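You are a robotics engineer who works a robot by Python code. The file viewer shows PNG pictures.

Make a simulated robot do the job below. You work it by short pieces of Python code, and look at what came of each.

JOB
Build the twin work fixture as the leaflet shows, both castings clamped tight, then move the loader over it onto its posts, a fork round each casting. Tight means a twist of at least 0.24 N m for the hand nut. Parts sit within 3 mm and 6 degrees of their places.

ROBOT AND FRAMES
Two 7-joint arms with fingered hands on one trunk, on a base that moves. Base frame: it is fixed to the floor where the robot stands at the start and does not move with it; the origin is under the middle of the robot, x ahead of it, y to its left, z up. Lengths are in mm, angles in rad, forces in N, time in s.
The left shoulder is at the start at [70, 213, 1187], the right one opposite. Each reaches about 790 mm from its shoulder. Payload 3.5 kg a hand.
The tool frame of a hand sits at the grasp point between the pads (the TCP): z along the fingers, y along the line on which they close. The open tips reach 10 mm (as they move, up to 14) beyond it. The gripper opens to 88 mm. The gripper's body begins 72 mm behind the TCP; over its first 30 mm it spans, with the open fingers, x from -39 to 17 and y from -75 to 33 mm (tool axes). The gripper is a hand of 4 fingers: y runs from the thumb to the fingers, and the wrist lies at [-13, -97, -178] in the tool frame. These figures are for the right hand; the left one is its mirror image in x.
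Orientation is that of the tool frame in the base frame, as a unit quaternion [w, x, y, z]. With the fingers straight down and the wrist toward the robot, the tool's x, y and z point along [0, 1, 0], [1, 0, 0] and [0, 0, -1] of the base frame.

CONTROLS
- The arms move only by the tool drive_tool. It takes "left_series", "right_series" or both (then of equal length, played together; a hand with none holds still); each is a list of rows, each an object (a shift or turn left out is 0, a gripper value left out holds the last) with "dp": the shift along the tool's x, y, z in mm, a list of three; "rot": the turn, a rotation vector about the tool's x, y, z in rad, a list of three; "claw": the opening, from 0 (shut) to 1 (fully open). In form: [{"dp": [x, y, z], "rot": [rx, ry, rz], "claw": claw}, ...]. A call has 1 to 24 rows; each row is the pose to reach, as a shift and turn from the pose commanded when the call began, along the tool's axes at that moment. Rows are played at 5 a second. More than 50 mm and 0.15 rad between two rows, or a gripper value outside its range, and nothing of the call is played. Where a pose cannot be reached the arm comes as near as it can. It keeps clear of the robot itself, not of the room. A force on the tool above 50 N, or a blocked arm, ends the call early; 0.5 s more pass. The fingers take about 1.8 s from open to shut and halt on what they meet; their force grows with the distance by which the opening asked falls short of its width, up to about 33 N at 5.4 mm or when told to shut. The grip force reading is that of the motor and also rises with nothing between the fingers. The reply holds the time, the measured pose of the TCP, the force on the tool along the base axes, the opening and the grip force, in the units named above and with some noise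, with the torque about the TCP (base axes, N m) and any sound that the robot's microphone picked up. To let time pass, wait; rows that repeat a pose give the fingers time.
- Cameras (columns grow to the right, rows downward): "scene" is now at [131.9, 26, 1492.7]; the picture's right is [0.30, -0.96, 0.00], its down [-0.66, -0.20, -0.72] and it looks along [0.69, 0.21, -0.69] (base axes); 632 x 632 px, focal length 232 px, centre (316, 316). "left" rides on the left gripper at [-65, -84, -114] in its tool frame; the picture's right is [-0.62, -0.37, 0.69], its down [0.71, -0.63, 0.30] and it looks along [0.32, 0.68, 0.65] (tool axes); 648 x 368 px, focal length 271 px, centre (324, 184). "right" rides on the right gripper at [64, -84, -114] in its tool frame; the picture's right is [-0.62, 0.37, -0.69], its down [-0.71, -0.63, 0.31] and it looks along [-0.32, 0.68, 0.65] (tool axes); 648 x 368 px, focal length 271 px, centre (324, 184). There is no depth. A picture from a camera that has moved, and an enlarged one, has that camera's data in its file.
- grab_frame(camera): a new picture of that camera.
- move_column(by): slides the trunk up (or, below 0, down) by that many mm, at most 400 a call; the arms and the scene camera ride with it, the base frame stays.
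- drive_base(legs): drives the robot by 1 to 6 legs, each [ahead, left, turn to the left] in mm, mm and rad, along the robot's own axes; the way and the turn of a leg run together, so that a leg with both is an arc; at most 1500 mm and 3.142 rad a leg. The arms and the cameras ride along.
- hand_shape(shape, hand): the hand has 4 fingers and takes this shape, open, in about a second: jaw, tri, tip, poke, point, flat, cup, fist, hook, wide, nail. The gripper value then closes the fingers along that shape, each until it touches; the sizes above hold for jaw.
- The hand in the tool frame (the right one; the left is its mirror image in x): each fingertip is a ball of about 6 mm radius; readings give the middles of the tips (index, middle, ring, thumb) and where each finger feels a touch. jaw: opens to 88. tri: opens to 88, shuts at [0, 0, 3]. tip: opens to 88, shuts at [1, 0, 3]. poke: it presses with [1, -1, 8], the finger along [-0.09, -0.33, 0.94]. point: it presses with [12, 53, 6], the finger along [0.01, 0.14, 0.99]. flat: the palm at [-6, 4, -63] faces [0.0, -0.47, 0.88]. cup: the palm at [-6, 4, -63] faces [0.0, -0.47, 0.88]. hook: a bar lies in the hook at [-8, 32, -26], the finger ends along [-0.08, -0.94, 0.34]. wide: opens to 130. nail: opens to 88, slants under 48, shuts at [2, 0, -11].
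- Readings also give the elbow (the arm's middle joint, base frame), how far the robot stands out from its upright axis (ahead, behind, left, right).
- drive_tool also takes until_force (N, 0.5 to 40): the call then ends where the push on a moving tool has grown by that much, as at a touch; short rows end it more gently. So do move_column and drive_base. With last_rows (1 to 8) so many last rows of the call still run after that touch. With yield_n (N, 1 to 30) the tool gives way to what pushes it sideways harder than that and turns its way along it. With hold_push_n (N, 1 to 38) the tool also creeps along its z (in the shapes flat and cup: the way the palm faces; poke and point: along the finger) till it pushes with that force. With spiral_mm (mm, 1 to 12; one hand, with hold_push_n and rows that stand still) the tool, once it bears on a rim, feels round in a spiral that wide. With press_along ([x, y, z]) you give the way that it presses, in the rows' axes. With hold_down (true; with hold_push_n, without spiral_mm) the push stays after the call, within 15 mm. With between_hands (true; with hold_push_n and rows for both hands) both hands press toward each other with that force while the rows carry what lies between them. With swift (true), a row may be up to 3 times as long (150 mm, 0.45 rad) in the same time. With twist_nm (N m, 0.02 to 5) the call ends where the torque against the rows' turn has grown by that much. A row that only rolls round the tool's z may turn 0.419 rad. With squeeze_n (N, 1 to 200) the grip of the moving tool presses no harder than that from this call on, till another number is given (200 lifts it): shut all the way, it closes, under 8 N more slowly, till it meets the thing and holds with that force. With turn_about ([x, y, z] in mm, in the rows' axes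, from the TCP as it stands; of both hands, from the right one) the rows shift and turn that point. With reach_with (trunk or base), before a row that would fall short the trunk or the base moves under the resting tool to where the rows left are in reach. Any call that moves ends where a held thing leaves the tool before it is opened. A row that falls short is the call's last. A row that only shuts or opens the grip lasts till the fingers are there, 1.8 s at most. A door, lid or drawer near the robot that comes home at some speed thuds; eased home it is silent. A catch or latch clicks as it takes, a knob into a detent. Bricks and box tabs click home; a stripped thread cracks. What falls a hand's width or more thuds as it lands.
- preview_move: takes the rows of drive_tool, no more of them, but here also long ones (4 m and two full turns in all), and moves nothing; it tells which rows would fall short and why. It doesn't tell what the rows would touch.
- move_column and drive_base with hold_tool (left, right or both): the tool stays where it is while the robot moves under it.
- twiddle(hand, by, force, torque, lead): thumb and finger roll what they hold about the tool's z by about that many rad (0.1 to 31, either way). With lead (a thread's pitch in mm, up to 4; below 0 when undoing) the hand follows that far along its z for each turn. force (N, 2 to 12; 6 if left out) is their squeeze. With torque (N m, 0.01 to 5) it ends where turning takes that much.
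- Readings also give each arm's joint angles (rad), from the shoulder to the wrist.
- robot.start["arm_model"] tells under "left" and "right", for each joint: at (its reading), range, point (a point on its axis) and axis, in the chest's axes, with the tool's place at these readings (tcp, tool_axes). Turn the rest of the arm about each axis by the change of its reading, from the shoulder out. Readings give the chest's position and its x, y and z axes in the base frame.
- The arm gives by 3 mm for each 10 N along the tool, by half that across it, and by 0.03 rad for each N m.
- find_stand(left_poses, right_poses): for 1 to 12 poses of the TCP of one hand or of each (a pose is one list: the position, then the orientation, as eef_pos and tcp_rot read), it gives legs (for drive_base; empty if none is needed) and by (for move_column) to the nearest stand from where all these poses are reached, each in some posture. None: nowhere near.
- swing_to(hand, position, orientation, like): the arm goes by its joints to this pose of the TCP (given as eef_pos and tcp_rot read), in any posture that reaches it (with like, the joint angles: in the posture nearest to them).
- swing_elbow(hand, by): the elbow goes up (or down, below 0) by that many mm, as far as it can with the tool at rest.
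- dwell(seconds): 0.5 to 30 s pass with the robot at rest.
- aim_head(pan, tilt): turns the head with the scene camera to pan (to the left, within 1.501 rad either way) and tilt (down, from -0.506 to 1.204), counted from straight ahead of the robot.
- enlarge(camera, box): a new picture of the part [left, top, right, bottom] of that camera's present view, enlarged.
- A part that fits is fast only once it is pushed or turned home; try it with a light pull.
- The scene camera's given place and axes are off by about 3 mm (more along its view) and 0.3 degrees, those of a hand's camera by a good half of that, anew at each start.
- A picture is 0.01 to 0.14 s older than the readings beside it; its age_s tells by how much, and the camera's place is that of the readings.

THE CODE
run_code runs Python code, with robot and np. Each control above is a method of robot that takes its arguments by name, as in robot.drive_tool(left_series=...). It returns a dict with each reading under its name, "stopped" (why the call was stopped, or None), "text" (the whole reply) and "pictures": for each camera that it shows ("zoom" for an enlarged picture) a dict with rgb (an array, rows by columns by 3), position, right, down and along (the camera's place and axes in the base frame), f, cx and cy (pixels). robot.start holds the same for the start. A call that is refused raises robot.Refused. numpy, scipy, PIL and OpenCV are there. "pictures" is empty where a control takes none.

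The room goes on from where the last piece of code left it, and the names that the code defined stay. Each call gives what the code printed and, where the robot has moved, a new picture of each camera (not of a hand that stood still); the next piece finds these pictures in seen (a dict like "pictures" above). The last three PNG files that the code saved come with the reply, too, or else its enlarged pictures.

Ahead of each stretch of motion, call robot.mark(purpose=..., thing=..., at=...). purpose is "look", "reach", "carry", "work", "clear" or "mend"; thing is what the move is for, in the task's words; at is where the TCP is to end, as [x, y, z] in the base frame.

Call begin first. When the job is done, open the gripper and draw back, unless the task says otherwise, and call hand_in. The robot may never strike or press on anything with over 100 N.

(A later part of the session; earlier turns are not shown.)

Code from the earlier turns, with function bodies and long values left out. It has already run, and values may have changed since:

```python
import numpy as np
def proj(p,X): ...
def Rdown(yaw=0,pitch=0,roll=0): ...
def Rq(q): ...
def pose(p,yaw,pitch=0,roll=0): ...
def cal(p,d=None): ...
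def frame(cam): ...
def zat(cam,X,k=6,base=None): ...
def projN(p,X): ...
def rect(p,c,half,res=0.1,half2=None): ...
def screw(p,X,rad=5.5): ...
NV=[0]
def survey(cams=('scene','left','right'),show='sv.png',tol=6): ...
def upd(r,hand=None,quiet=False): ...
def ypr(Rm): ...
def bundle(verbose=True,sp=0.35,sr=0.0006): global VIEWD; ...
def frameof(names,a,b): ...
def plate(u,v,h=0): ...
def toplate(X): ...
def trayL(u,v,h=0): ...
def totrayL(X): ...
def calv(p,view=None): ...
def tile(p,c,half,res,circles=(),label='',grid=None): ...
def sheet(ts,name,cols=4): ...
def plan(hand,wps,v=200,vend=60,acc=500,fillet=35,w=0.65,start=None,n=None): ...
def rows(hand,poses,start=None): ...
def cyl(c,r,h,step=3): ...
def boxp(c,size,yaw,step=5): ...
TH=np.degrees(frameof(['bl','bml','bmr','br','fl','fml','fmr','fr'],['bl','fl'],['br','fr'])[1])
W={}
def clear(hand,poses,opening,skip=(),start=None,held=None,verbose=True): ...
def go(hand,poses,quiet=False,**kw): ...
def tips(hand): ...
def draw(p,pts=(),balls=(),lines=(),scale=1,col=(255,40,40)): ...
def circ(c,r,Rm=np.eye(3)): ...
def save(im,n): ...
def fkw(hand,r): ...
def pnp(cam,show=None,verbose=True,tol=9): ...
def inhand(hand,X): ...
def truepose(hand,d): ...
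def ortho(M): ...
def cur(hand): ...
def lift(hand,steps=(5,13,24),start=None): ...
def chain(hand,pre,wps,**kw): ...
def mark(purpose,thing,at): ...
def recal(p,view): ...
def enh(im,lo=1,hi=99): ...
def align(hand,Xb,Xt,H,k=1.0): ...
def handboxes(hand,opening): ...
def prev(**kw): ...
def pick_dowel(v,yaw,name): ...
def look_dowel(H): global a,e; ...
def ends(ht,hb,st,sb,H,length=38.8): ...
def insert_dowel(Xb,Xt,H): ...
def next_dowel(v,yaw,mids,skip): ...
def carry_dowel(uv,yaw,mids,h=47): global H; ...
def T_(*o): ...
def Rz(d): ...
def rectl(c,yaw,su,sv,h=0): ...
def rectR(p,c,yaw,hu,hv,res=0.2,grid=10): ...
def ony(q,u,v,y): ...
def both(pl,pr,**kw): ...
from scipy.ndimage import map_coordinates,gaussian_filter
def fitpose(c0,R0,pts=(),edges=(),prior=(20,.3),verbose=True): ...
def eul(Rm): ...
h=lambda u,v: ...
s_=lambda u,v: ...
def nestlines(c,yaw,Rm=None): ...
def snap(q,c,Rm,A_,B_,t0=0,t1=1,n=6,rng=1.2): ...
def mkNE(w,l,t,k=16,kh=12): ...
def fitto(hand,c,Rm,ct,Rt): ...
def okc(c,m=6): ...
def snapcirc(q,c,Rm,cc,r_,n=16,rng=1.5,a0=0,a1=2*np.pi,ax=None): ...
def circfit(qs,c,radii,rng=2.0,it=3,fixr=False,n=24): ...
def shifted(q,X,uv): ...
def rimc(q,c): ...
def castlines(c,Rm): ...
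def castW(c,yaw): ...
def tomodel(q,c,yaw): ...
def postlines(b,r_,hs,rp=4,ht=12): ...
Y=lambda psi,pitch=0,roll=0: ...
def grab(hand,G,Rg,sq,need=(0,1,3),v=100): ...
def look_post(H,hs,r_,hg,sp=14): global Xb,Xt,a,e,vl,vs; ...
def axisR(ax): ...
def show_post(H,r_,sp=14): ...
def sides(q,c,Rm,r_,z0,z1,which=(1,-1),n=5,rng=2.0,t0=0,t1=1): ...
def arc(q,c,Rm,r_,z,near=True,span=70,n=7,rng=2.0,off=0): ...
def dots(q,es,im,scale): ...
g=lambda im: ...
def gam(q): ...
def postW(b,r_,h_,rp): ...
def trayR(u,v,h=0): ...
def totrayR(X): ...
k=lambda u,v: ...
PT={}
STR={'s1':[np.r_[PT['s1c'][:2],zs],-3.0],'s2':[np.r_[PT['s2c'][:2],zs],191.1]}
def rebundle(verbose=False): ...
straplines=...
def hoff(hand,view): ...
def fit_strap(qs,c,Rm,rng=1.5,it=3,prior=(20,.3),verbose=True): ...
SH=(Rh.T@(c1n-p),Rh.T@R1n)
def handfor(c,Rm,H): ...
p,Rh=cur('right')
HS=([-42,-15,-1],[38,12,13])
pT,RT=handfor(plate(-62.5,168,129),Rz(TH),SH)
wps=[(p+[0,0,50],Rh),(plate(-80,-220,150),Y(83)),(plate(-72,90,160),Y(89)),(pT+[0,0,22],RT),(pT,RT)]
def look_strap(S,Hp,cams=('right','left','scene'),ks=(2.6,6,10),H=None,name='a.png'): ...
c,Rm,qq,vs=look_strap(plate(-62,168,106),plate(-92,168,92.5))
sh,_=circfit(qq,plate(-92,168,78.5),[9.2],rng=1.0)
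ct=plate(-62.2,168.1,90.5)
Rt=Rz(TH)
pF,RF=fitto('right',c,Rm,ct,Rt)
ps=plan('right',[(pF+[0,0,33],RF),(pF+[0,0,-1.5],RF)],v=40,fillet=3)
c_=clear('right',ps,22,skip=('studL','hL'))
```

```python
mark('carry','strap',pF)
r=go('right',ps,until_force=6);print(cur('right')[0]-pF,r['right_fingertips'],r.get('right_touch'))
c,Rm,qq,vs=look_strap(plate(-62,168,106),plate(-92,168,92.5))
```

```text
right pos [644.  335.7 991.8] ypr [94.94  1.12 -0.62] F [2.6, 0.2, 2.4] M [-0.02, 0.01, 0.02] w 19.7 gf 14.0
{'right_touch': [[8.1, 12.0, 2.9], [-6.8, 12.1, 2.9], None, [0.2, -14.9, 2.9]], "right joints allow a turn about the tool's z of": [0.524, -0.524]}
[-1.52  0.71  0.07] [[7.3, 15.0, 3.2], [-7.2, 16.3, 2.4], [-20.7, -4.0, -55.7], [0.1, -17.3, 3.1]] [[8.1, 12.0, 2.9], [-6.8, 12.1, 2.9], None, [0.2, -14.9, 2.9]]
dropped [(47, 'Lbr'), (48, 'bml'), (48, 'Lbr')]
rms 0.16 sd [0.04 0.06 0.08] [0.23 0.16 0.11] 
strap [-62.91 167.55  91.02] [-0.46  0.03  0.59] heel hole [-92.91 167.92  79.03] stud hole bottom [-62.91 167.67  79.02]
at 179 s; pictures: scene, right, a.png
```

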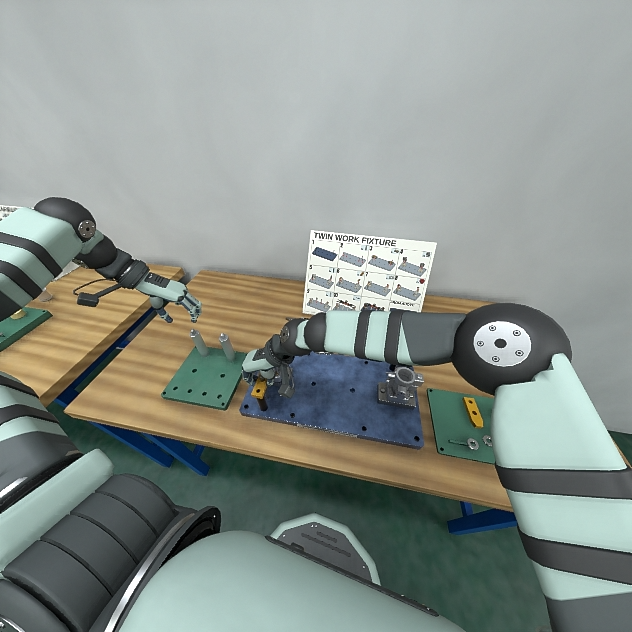

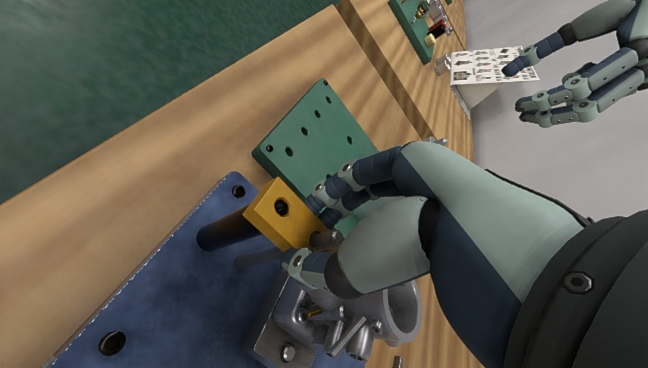

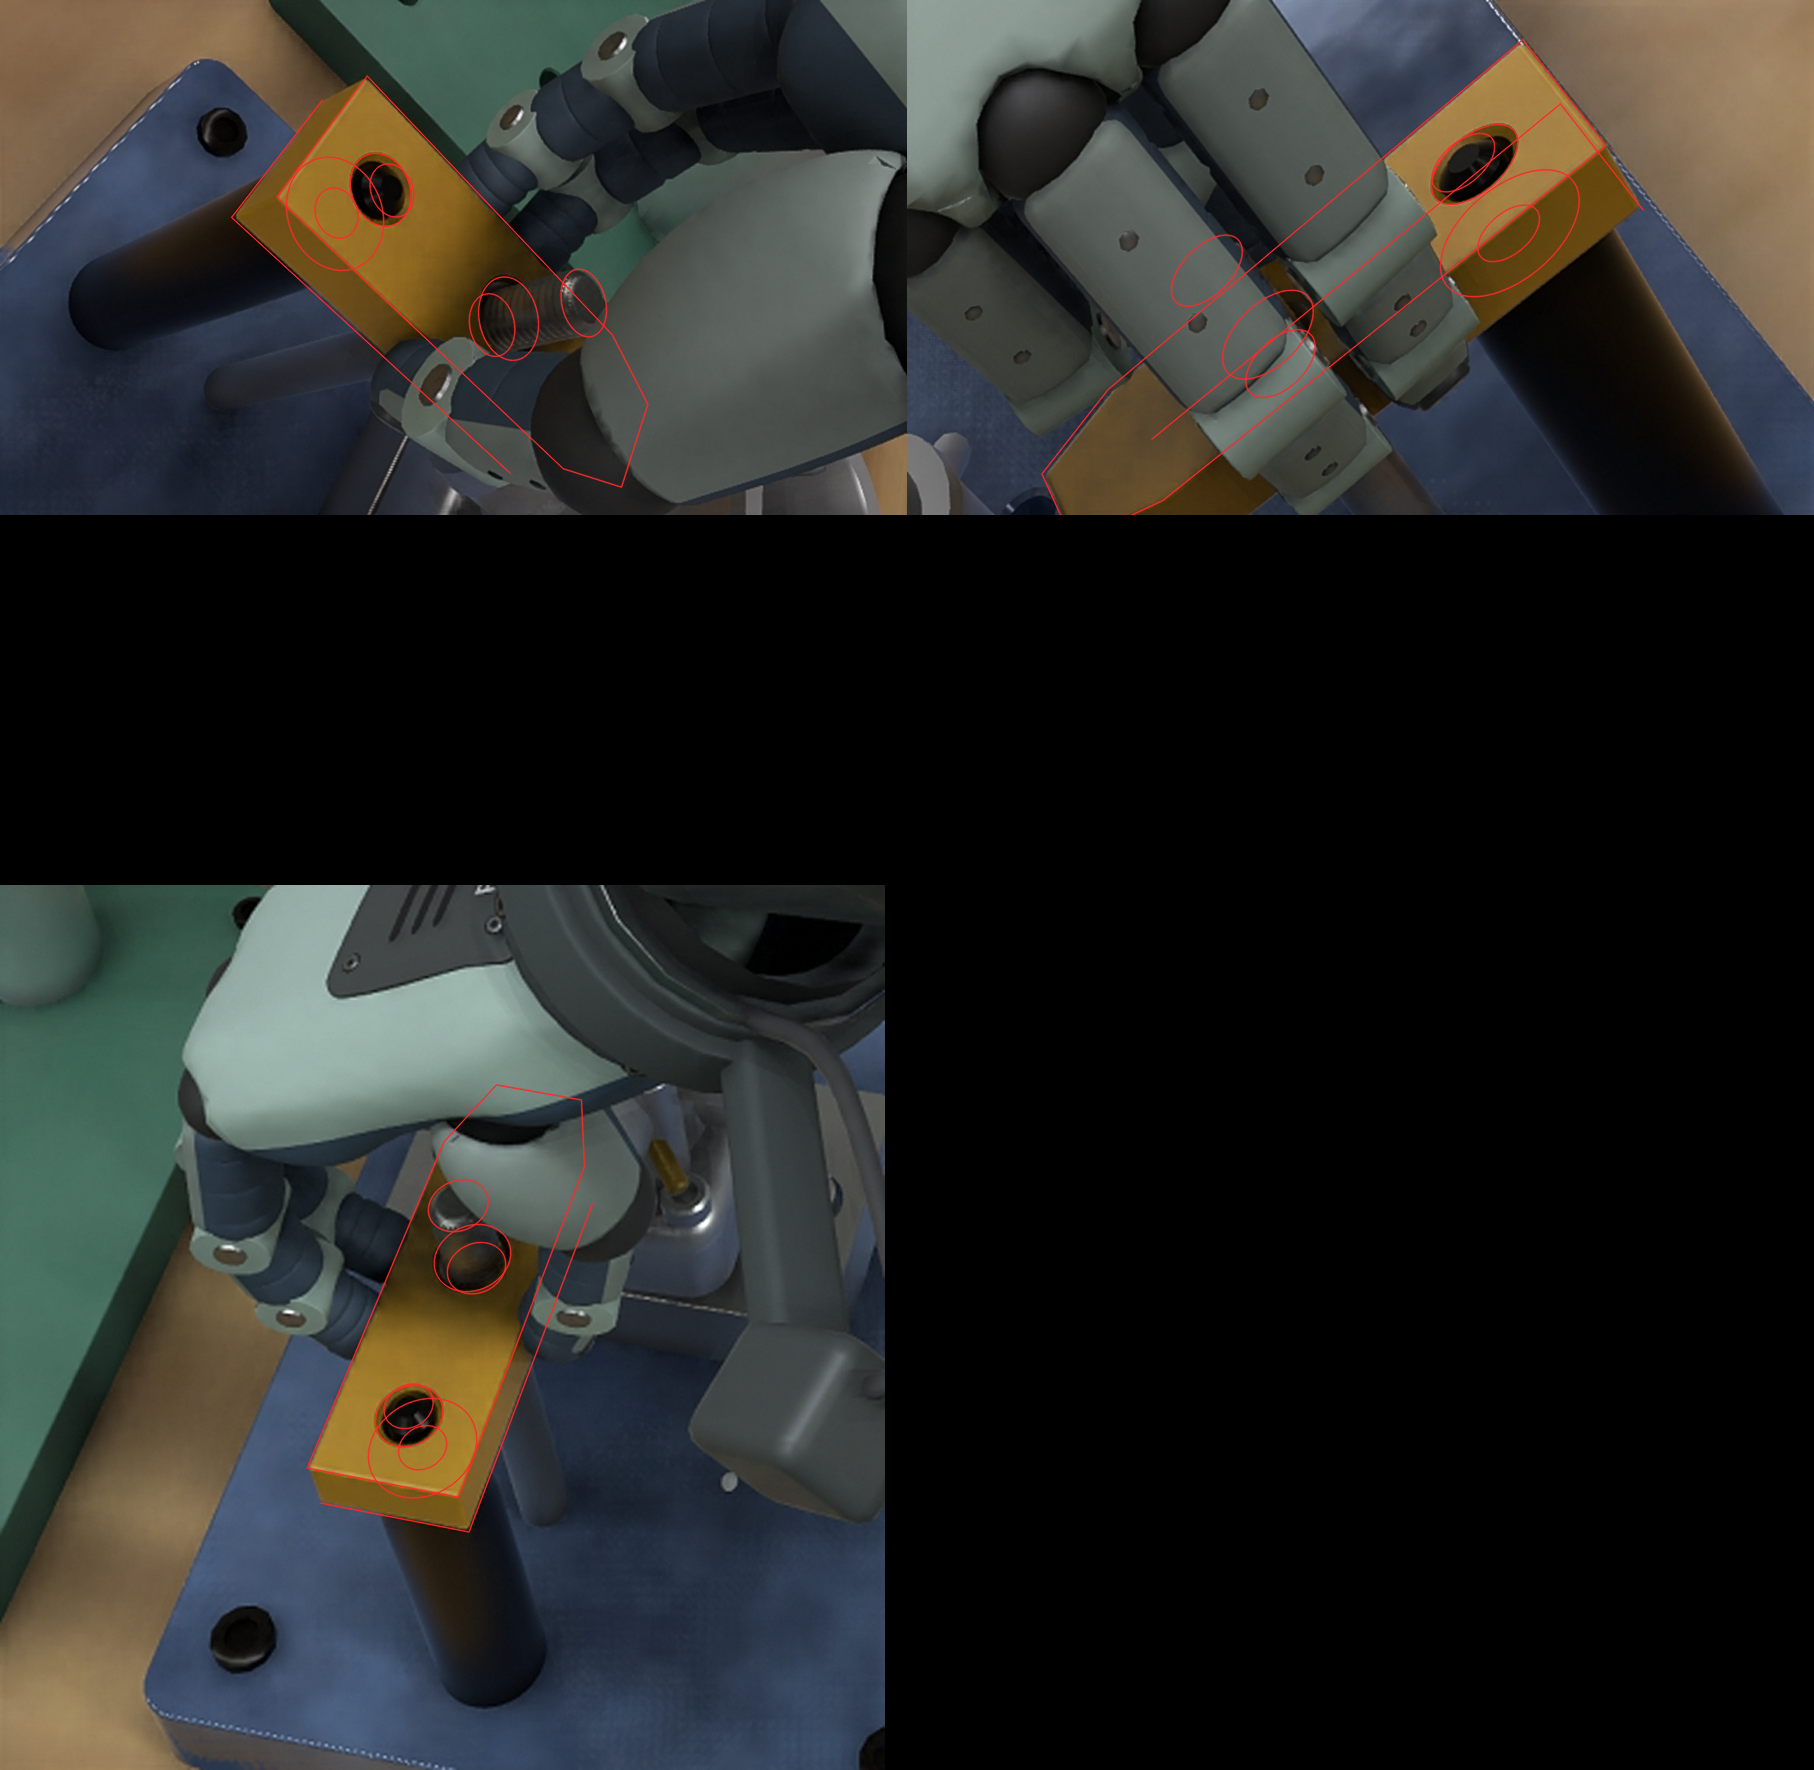

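```python
c2=STR['s2'][0]+[0.3,-0.5,-1.5];R2=Rz(191.1)
qs=calv(zat('scene',c2,9),vs['scene'])
c2,R2=fit_strap([qs],c2,R2,rng=1.5,prior=((5,5,.1),(.002,.002,.3)))
print(c2,eul(R2),np.degrees(np.arctan2(R2[1,0],R2[0,0])))
save(draw(qs,lines=straplines(c2,R2),scale=1.3),'a.png')
STR['s2']=[c2,np.degrees(np.arctan2(R2[1,0],R2[0,0]))%360]
G2=c2+R2@[-5,0,-0.6];Rg=Rdown(STR['s2'][1]-90)
p,Rh=cur('right')
wps=[(p+[0,0,45],Rh),(plate(-75,110,155),Y(89)),(plate(-75,-230,155),Y(92)),(G2+[0,0,75],Rg),(G2+[0,0,24],Rg)]
ps=[(p,Rh,37/88)]+plan('right',wps,v=240,fillet=50);print(len(ps))
c_=clear('right',ps,38,skip=('studL','hL'))
clear('right',plan('right',[(G2,Rg)],start=(G2+[0,0,24],Rg)),37,skip=('s2',),start=(G2+[0,0,24],Rg))
print(prev(right=ps))
```

```text
rms 0.15 sd [0.1  0.07 0.11] [0.11 0.13 0.15] 
[ 768.88 -192.47  900.02] [-176.36   -0.59   -0.05] -169.6170103154166
18
clearance (mm,row,box) {'castL': (8.0, 1, 0), 's2': (12.7, 18, 0), 'n1': (12.0, 18, 0)}
clearance (mm,row,box) {'n1': (6.8, 2, 1), 'n2': (23.0, 2, 1)}
preview: every row is in reach
True
at 179 s; pictures: scene, a.png
```

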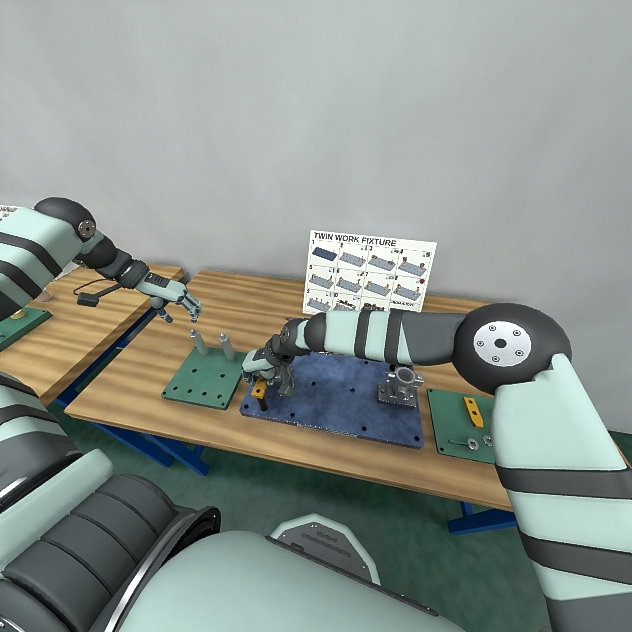

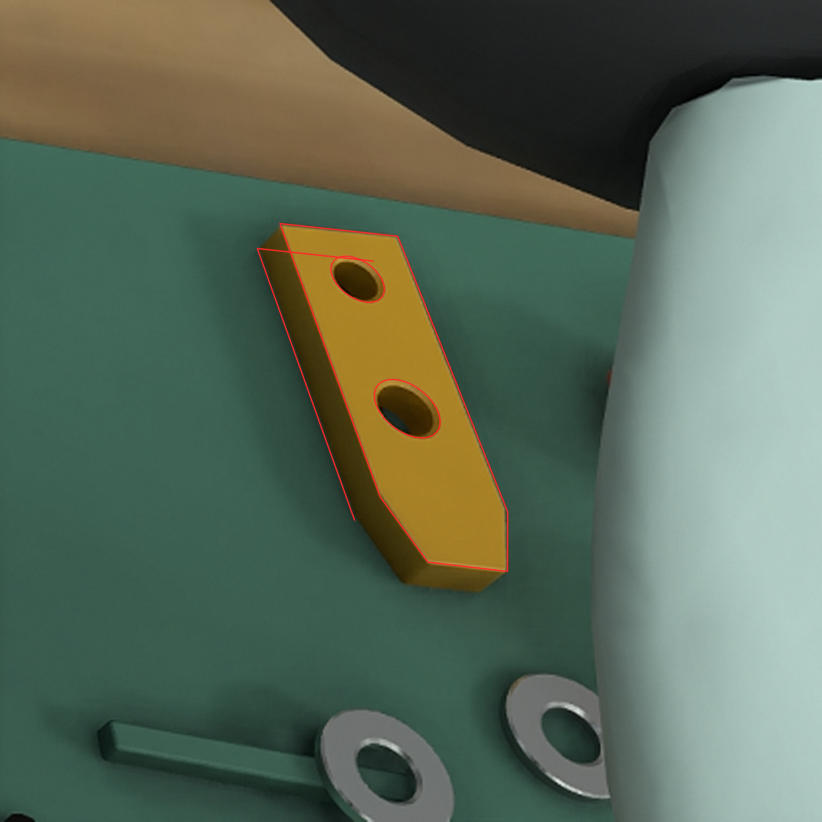

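```python
mark('clear','strap',p)
r=go('right',ps[:1]);print(r['right_fingertips'],r.get('right_touch'))
if r['right_grip_width']>33:
    mark('reach','strap',G2)
    ps=plan('right',wps,v=240,fillet=50)
    r=go('right',ps);print(cur('right')[0]-G2)
    W['sL']=boxp.__call__ and np.array([plate(u_,v_,h_) for u_ in np.linspace(-104,-28,20) for v_ in np.linspace(155,181,7) for h_ in (78.5,84,90.5)])
    survey(cams=('right','left','scene'),show=None);rebundle();vR,vL,vS=NV[0]-2,NV[0]-1,NV[0]
    qr=calv(zat('right',c2,2.6),vR);qs=calv(zat('scene',c2,9),vS)
    c2,R2=fit_strap([qr,qs],c2,R2,rng=1.5);print(c2,eul(R2),hoff('right',vR))
    cL=plate(-62.5,168,90.5);ql=calv(zat('left',cL,4),vL);qs2=calv(zat('scene',cL,9),vS)
    cL,RL=fit_strap([ql,qs2],cL,Rz(TH),rng=1.5);print(toplate(cL),eul(RL))
    sheet([draw(qr,lines=straplines(c2,R2),scale=1.2),draw(ql,lines=straplines(cL,RL),scale=1.2),draw(qs,lines=straplines(c2,R2),scale=1.2),draw(qs2,lines=straplines(cL,RL),scale=1.2)],'a.png',2)
```

```text
right pos [643.6 335.2 992.3] ypr [95.16  0.9  -0.5 ] F [-0.4, 0.2, -0.1] M [0.02, -0.02, 0.0] w 36.8 gf 0.1
{'left_mean force': [-0.06, 0.17, 0.02], 'right_mean force': [0.43, 0.3, -0.05], "right joints allow a turn about the tool's z of": [0.524, -0.349]}
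[[6.1, 24.3, 4.4], [-6.2, 25.3, 2.9], [-20.5, -5.6, -48.4], [0.2, -25.8, 3.5]] None
right pos [ 775.7 -192.   921.5] ypr [100.21   0.2   -0.36] F [-0.1, 0.2, 0.5] M [0.0, 0.0, -0.02] w 37.1 gf 0.0
{"right joints allow a turn about the tool's z of": [5.76, -2.094]}
[-0.15 -0.88 22.73]
dropped [(49, 'br'), (49, 'Rbl'), (50, 'Lbr'), (51, 'br'), (51, 'Lbl')]
rms 0.13 sd [0.06 0.05 0.06] [0.31 0.2  0.16] 
[ 769.36 -192.6   899.51] [-175.9    -0.44   -0.28] [-0.37  0.35 -0.43]
rms 0.16 sd [0.05 0.04 0.05] [0.21 0.11 0.1 ] 
[-62.77 167.85  90.83] [-0.2   0.09 -0.19]
at 186 s; pictures: scene, right, a.png
```

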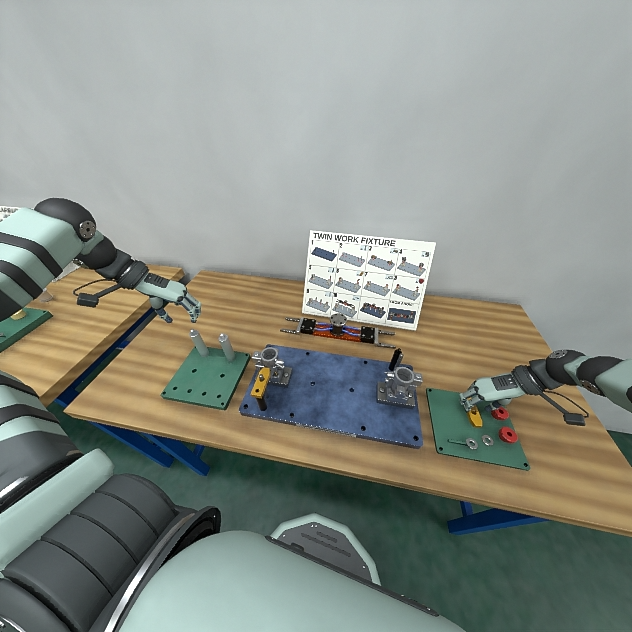

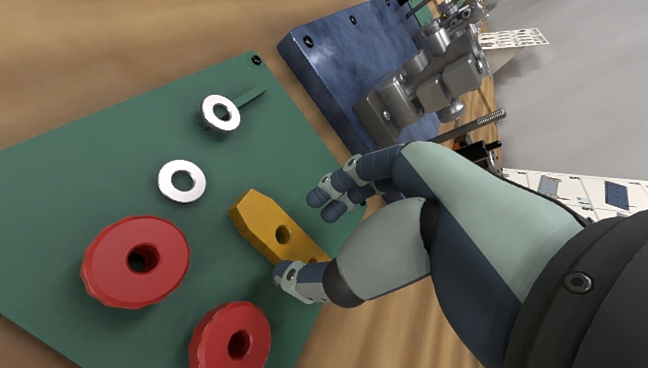

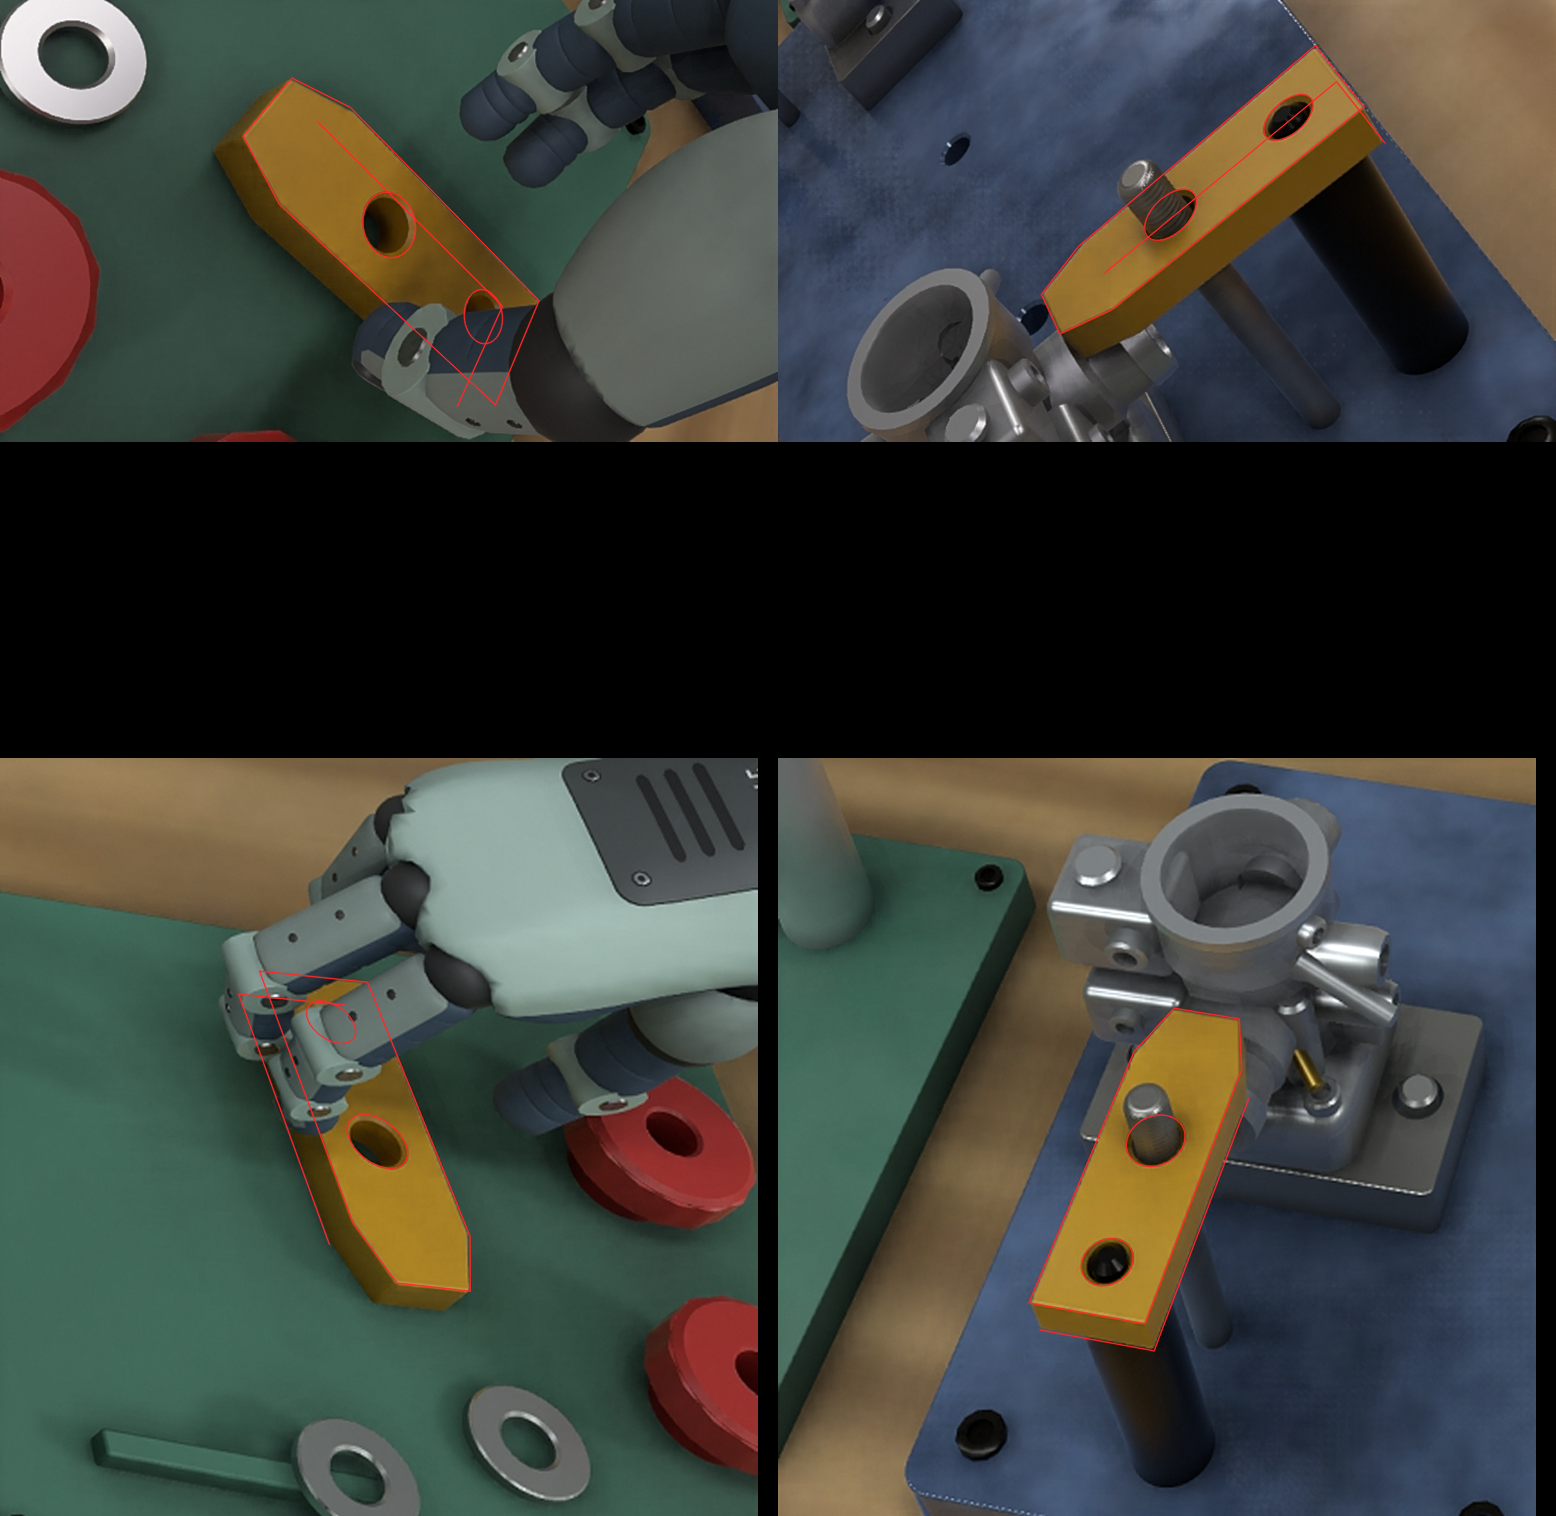

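```python
VQ={}
for n,k_ in [('n1',3.4),('n2',3.4),('w1',6),('w2',6)]:
    VQ[n]=[calv(zat('right',PT[n],k_),vR),calv(zat('scene',PT[n],12),vS)]
for n in ('n1','n2'):
    PT[n],rr=circfit(VQ[n],PT[n]+[.3,-.5,-1.3],[6.0],rng=1.2);print(totrayR(PT[n]))
for n in ('w1','w2'):
    cc,rr=circfit(VQ[n],PT[n],[11.5,6.0],rng=.8);print(totrayR(cc));PT[n]=(PT[n]+cc)/2
sheet([draw(VQ[n][i],lines=[circ(PT[n],6),circ(PT[n]-[0,0,1],17.5),circ(PT[n]-[0,0,13],17.5),circ(PT[n]-[0,0,24],11)],scale=1.2) for i in (0,1) for n in ('n1','n2')],'b.png',2)
G2=c2+R2@[-5,0,0];G2[2]=899.0;Rg=Rdown(100.6);G2=G2+Rg@[0,0.8,0]-hoff('right',vR)
ps=plan('right',[(G2,Rg)],v=80)
c_=clear('right',ps,37,skip=('s2',))
if okc(c_,3) and prev(right=ps):
    mark('reach','strap',G2)
    r=go('right',ps,until_force=4);print(cur('right')[0]-G2,r.get('right_touch'))
    if not r['stopped'] and not r.get('right_touch') and np.linalg.norm(cur('right')[0]-G2)<2:
        p,Rh=cur('right')
        r=go('right',[(p,Rh,0.0),(p,Rh,0.0)],squeeze_n=14);print(r['right_fingertips'],r.get('right_touch'))
```

```text
[ 784.79 -253.23  910.71] [5.27] med 0.03 48
[ 33.42 -67.07  22.96]
[ 729.67 -258.86  911.17] [5.6] med 0.16 47
[-21.98 -66.18  23.42]
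[ 687.45 -176.28  899.62] [11.47  6.1 ] med 0.06 82
[-54.21  20.78  11.88]
[ 710.25 -217.75  891.67] [11.54  6.15] med 0.03 85
[-36.44 -23.08   3.93]
clearance (mm,row,box) {'n1': (7.0, 2, 1), 'n2': (23.9, 2, 1)}
preview: every row is in reach
right pos [ 773.1 -190.6  899. ] ypr [100.78  -0.37  -0.31] F [-0.4, -0.6, -0.3] M [-0.02, 0.0, -0.01] w 37.1 gf 0.1
{"right joints allow a turn about the tool's z of": [5.76, -2.094]}
[-0.3   0.69 -1.07] None
right pos [ 772.7 -190.9  899.2] ypr [100.78  -0.36  -0.2 ] F [0.1, 0.0, -0.2] M [0.01, 0.02, 0.0] w 18.6 gf 14.3
{'left_mean force': [0.24, 0.09, -0.04], 'right_mean force': [0.05, -0.12, 0.03], 'right_touch': [[6.7, 10.7, 4.4], [-8.2, 11.8, 2.0], None, [0.3, -15.2, 1.7]], "right joints allow a turn about the tool's z of": [5.76, -2.094]}
[[6.7, 14.6, 4.0], [-8.0, 15.0, 3.1], [-20.4, -5.6, -52.0], [0.4, -17.5, 2.0]] [[6.7, 10.7, 4.4], [-8.2, 11.8, 2.0], None, [0.3, -15.2, 1.7]]
at 189 s; pictures: scene, right, b.png
```

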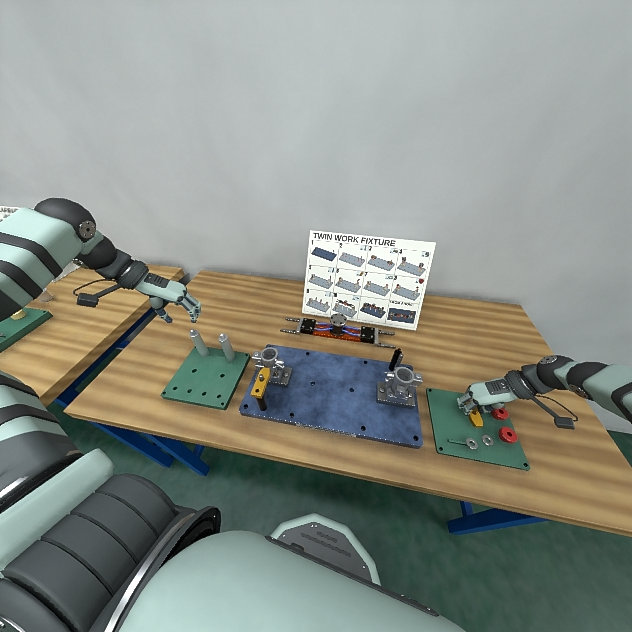

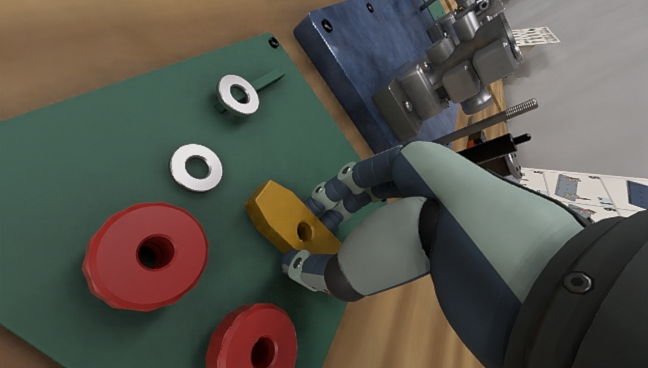

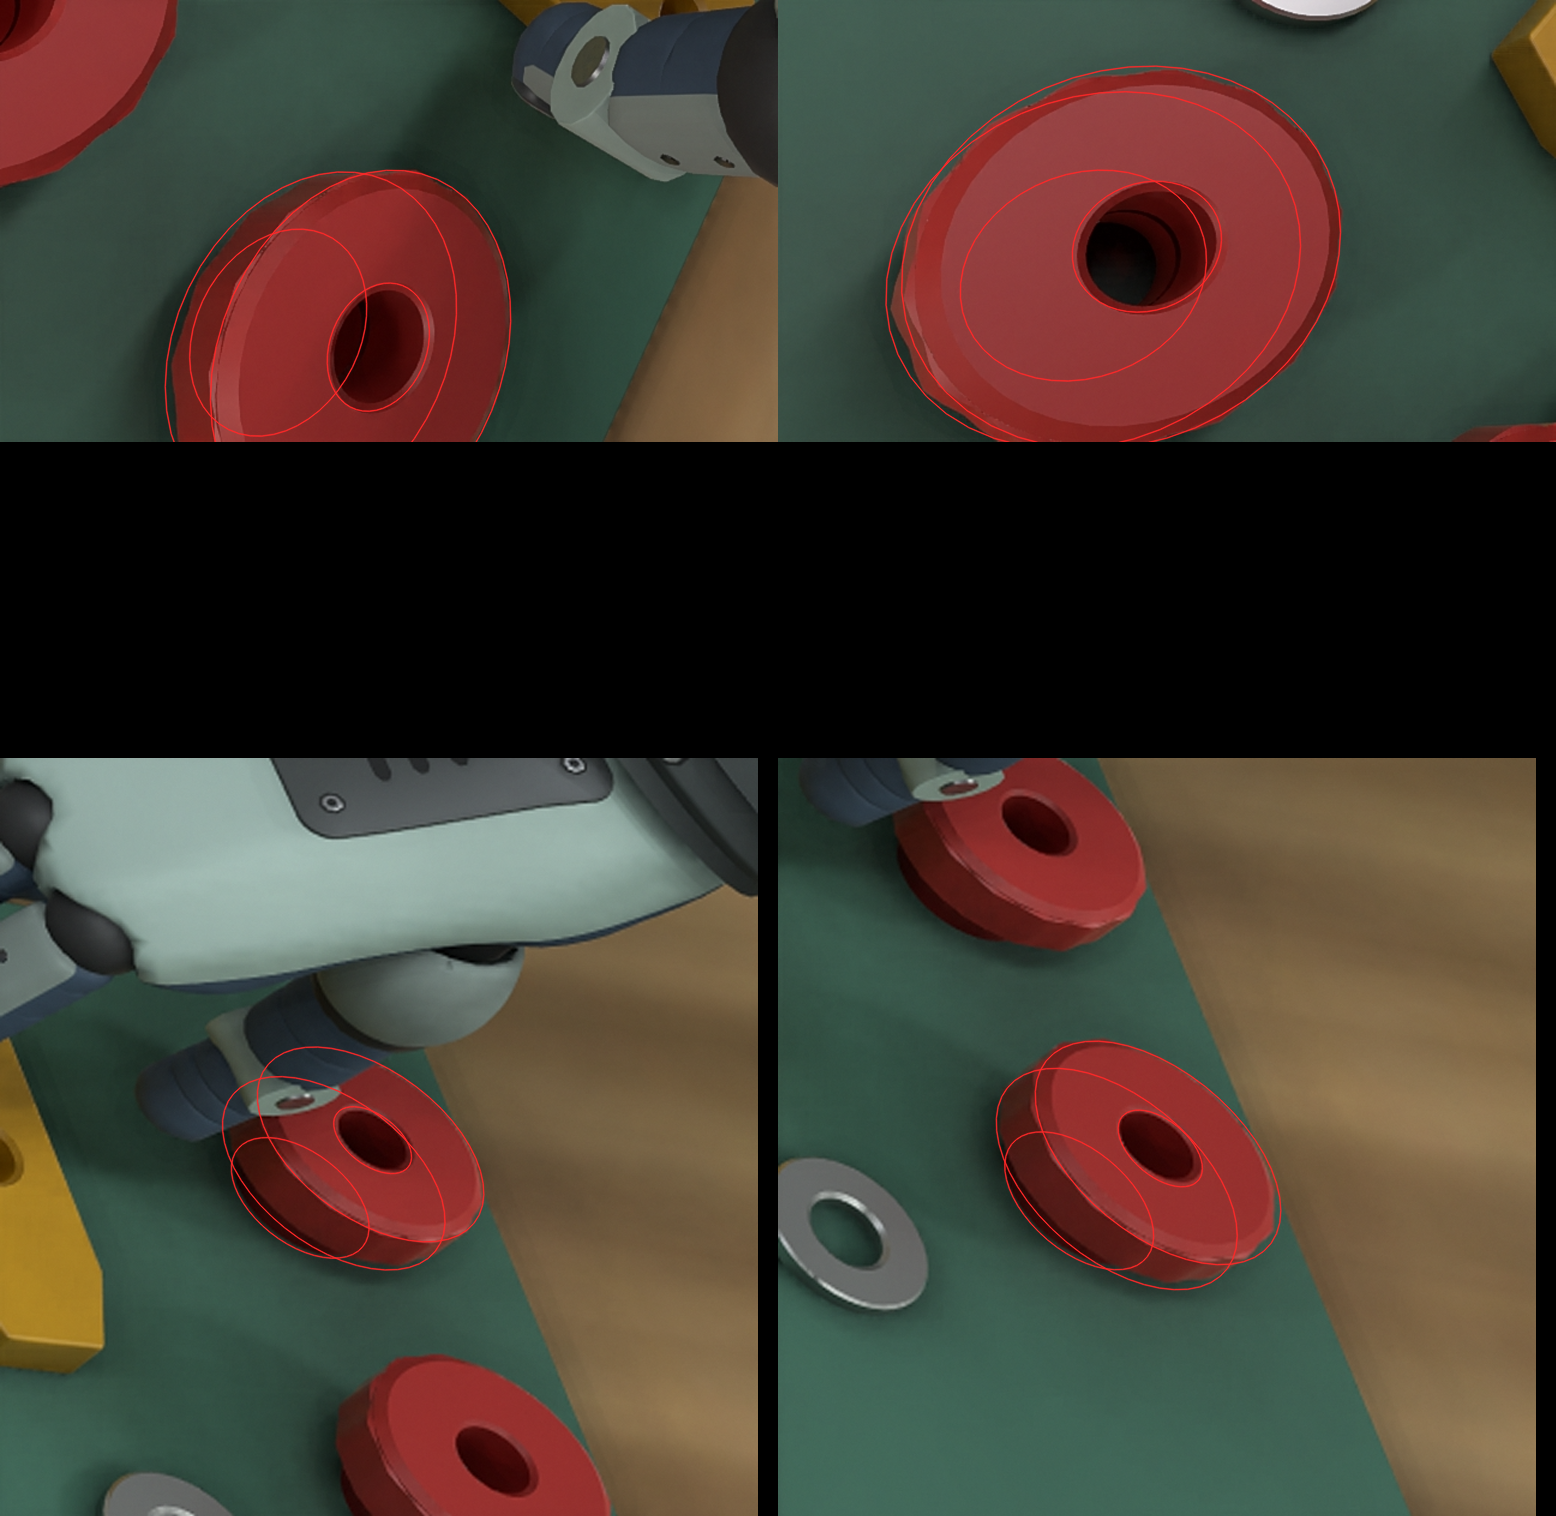

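```python
survey(cams=('right','scene'),show=None);rebundle();vR,vS=NV[0]-1,NV[0]
qr=calv(zat('right',c2,2.6),vR);qs=calv(zat('scene',c2,9),vS)
c2,R2=fit_strap([qr,qs],c2,R2,rng=2,it=4);print(c2,eul(R2))
p,Rh=cur('right');p=p+hoff('right',vR);SH=(Rh.T@(c2-p),Rh.T@R2);print(SH)
qt=calv(zat('right',plate(62,-168,96),7),vR)
sheet([draw(qr,lines=straplines(c2,R2),scale=1.4),draw(qt,lines=[[plate(62-7,-168,h_),plate(62-9-(2 if h_%10==6 else 0),-168,h_)] for h_ in range(76,107,2)]+[circ(plate(62,-168,106),5),circ(plate(92,-168,78.5),9.9)],scale=1.4)],'a.png',2)
hs=np.arange(88,104,.05);cam=toplate(qt['position']);d=np.array([cam[0]-62,cam[1]+168]);d/=np.linalg.norm(d)
uv=np.array([proj(qt,plate(62+5*d[0],-168+5*d[1],h_)) for h_ in hs]);pr=map_coordinates(qt['rgb'].mean(2),[uv[:,1]-.5,uv[:,0]-.5],order=1);pr-=pr.mean()
pp=np.arange(.8,3,.01);A=[abs((pr*np.hanning(len(pr))*np.exp(2j*np.pi*hs/x)).sum()) for x in pp];print('pitch',pp[np.argmax(A)])
pT,RT=handfor(plate(62.5,-168,129),Rz(TH+180),SH);print(pT,ypr(RT))
p,Rh=cur('right')
wps=[(p+[0,0,60],Rh),(plate(60,-250,155),RT),(pT+[0,0,24],RT),(pT,RT)]
ps=plan('right',wps,v=200,fillet=45);print(len(ps))
HS=([-38,-15,-1],[41,12,13])
c_=clear('right',ps,22,skip=('s2',),held=HS);print(prev(right=ps))
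```

```text
dropped [(53, 'br'), (53, 'Lbl')]
rms 0.13 sd [0.07 0.06 0.08] [0.33 0.3  0.2 ] 
[ 769.87 -193.24  899.73] [-174.66    0.19    0.19]
(array([ 3.96, -2.11, -0.33]), array([[ 1.  , -0.02, -0.  ],
       [-0.02, -1.  , -0.  ],
       [-0.  ,  0.  , -1.  ]]))
pitch 1.5000000000000007
[ 816.19   18.63 1030.45] [95.5  -0.18 -0.08]
11
clearance (mm,row,box) {'studR': (11.4, 11, 5), 'castR': (8.0, 11, 5), 'hR': (23.3, 11, 5), 'n1': (10.4, 1, 1), 'n2': (24.6, 1, 1), 'w2': (15.1, 1, 5)}
preview: every row is in reach
True
at 189 s; pictures: scene, a.png
```

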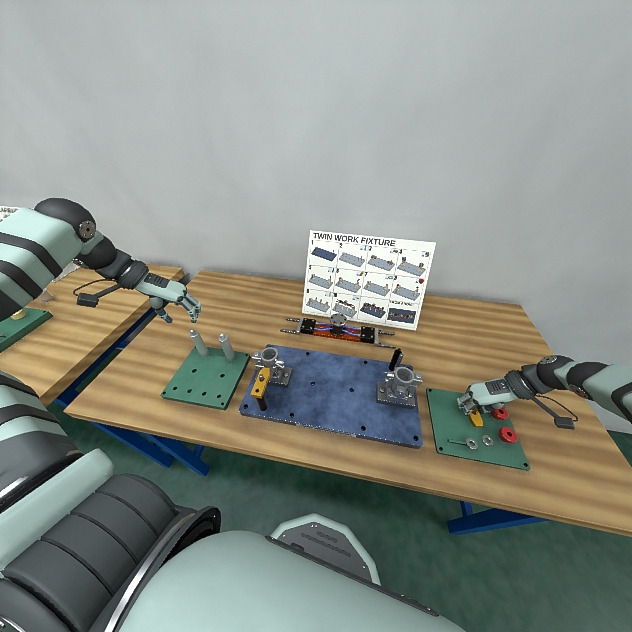

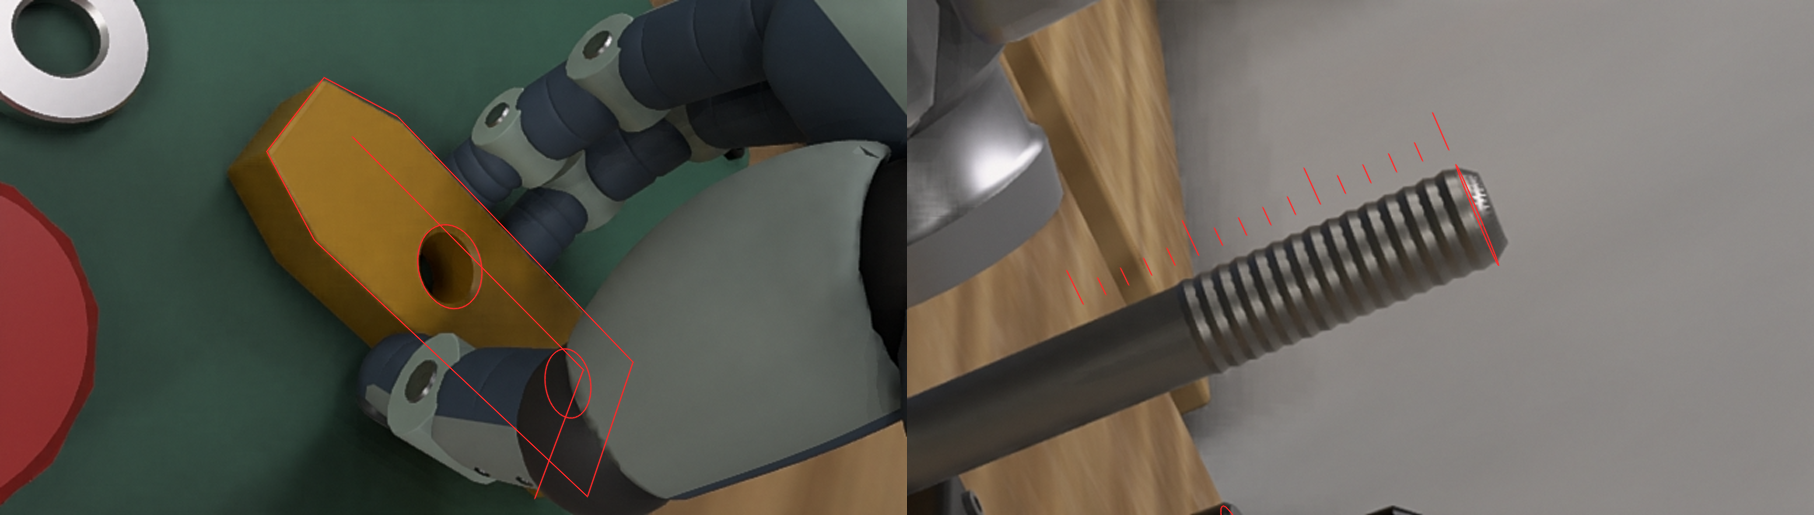

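```python
mark('carry','strap',handfor(plate(62,-168,90.5),Rz(TH+180),SH)[0])
r=go('right',ps);print(cur('right')[0]-pT,r['right_fingertips'],r.get('right_touch'));W.pop('s2',None)
c,Rm,qq,vs=look_strap(plate(62,-168,106),plate(92,-168,92.5),ks=(2.6,12,11))
```

```text
right pos [ 817.9   19.6 1030.1] ypr [95.27 -0.    0.  ] F [-0.3, -0.2, -2.3] M [-0.01, -0.02, -0.01] w 18.6 gf 13.8
{'right_touch': [[7.7, 10.8, 4.1], [-7.7, 10.8, 3.0], None, [0.8, -14.8, 3.3]], "right joints allow a turn about the tool's z of": [2.793, -1.222]}
[ 1.62  2.03 -0.27] [[7.6, 13.8, 3.9], [-8.0, 15.0, 3.1], [-21.0, -3.5, -55.1], [2.0, -19.4, 3.7]] [[7.7, 10.8, 4.1], [-7.7, 10.8, 3.0], None, [0.8, -14.8, 3.3]]
dropped [(55, 'Lbr'), (56, 'bl'), (56, 'br')]
rms 0.21 sd [0.08 0.04 0.06] [0.25 0.12 0.13] 
strap [  62.89 -166.87  128.82] [178.23   1.28  -0.64] heel hole [  93.14 -167.69  117.49] stud hole bottom [  63.16 -166.75  116.82]
at 192 s; pictures: scene, right, a.png
```

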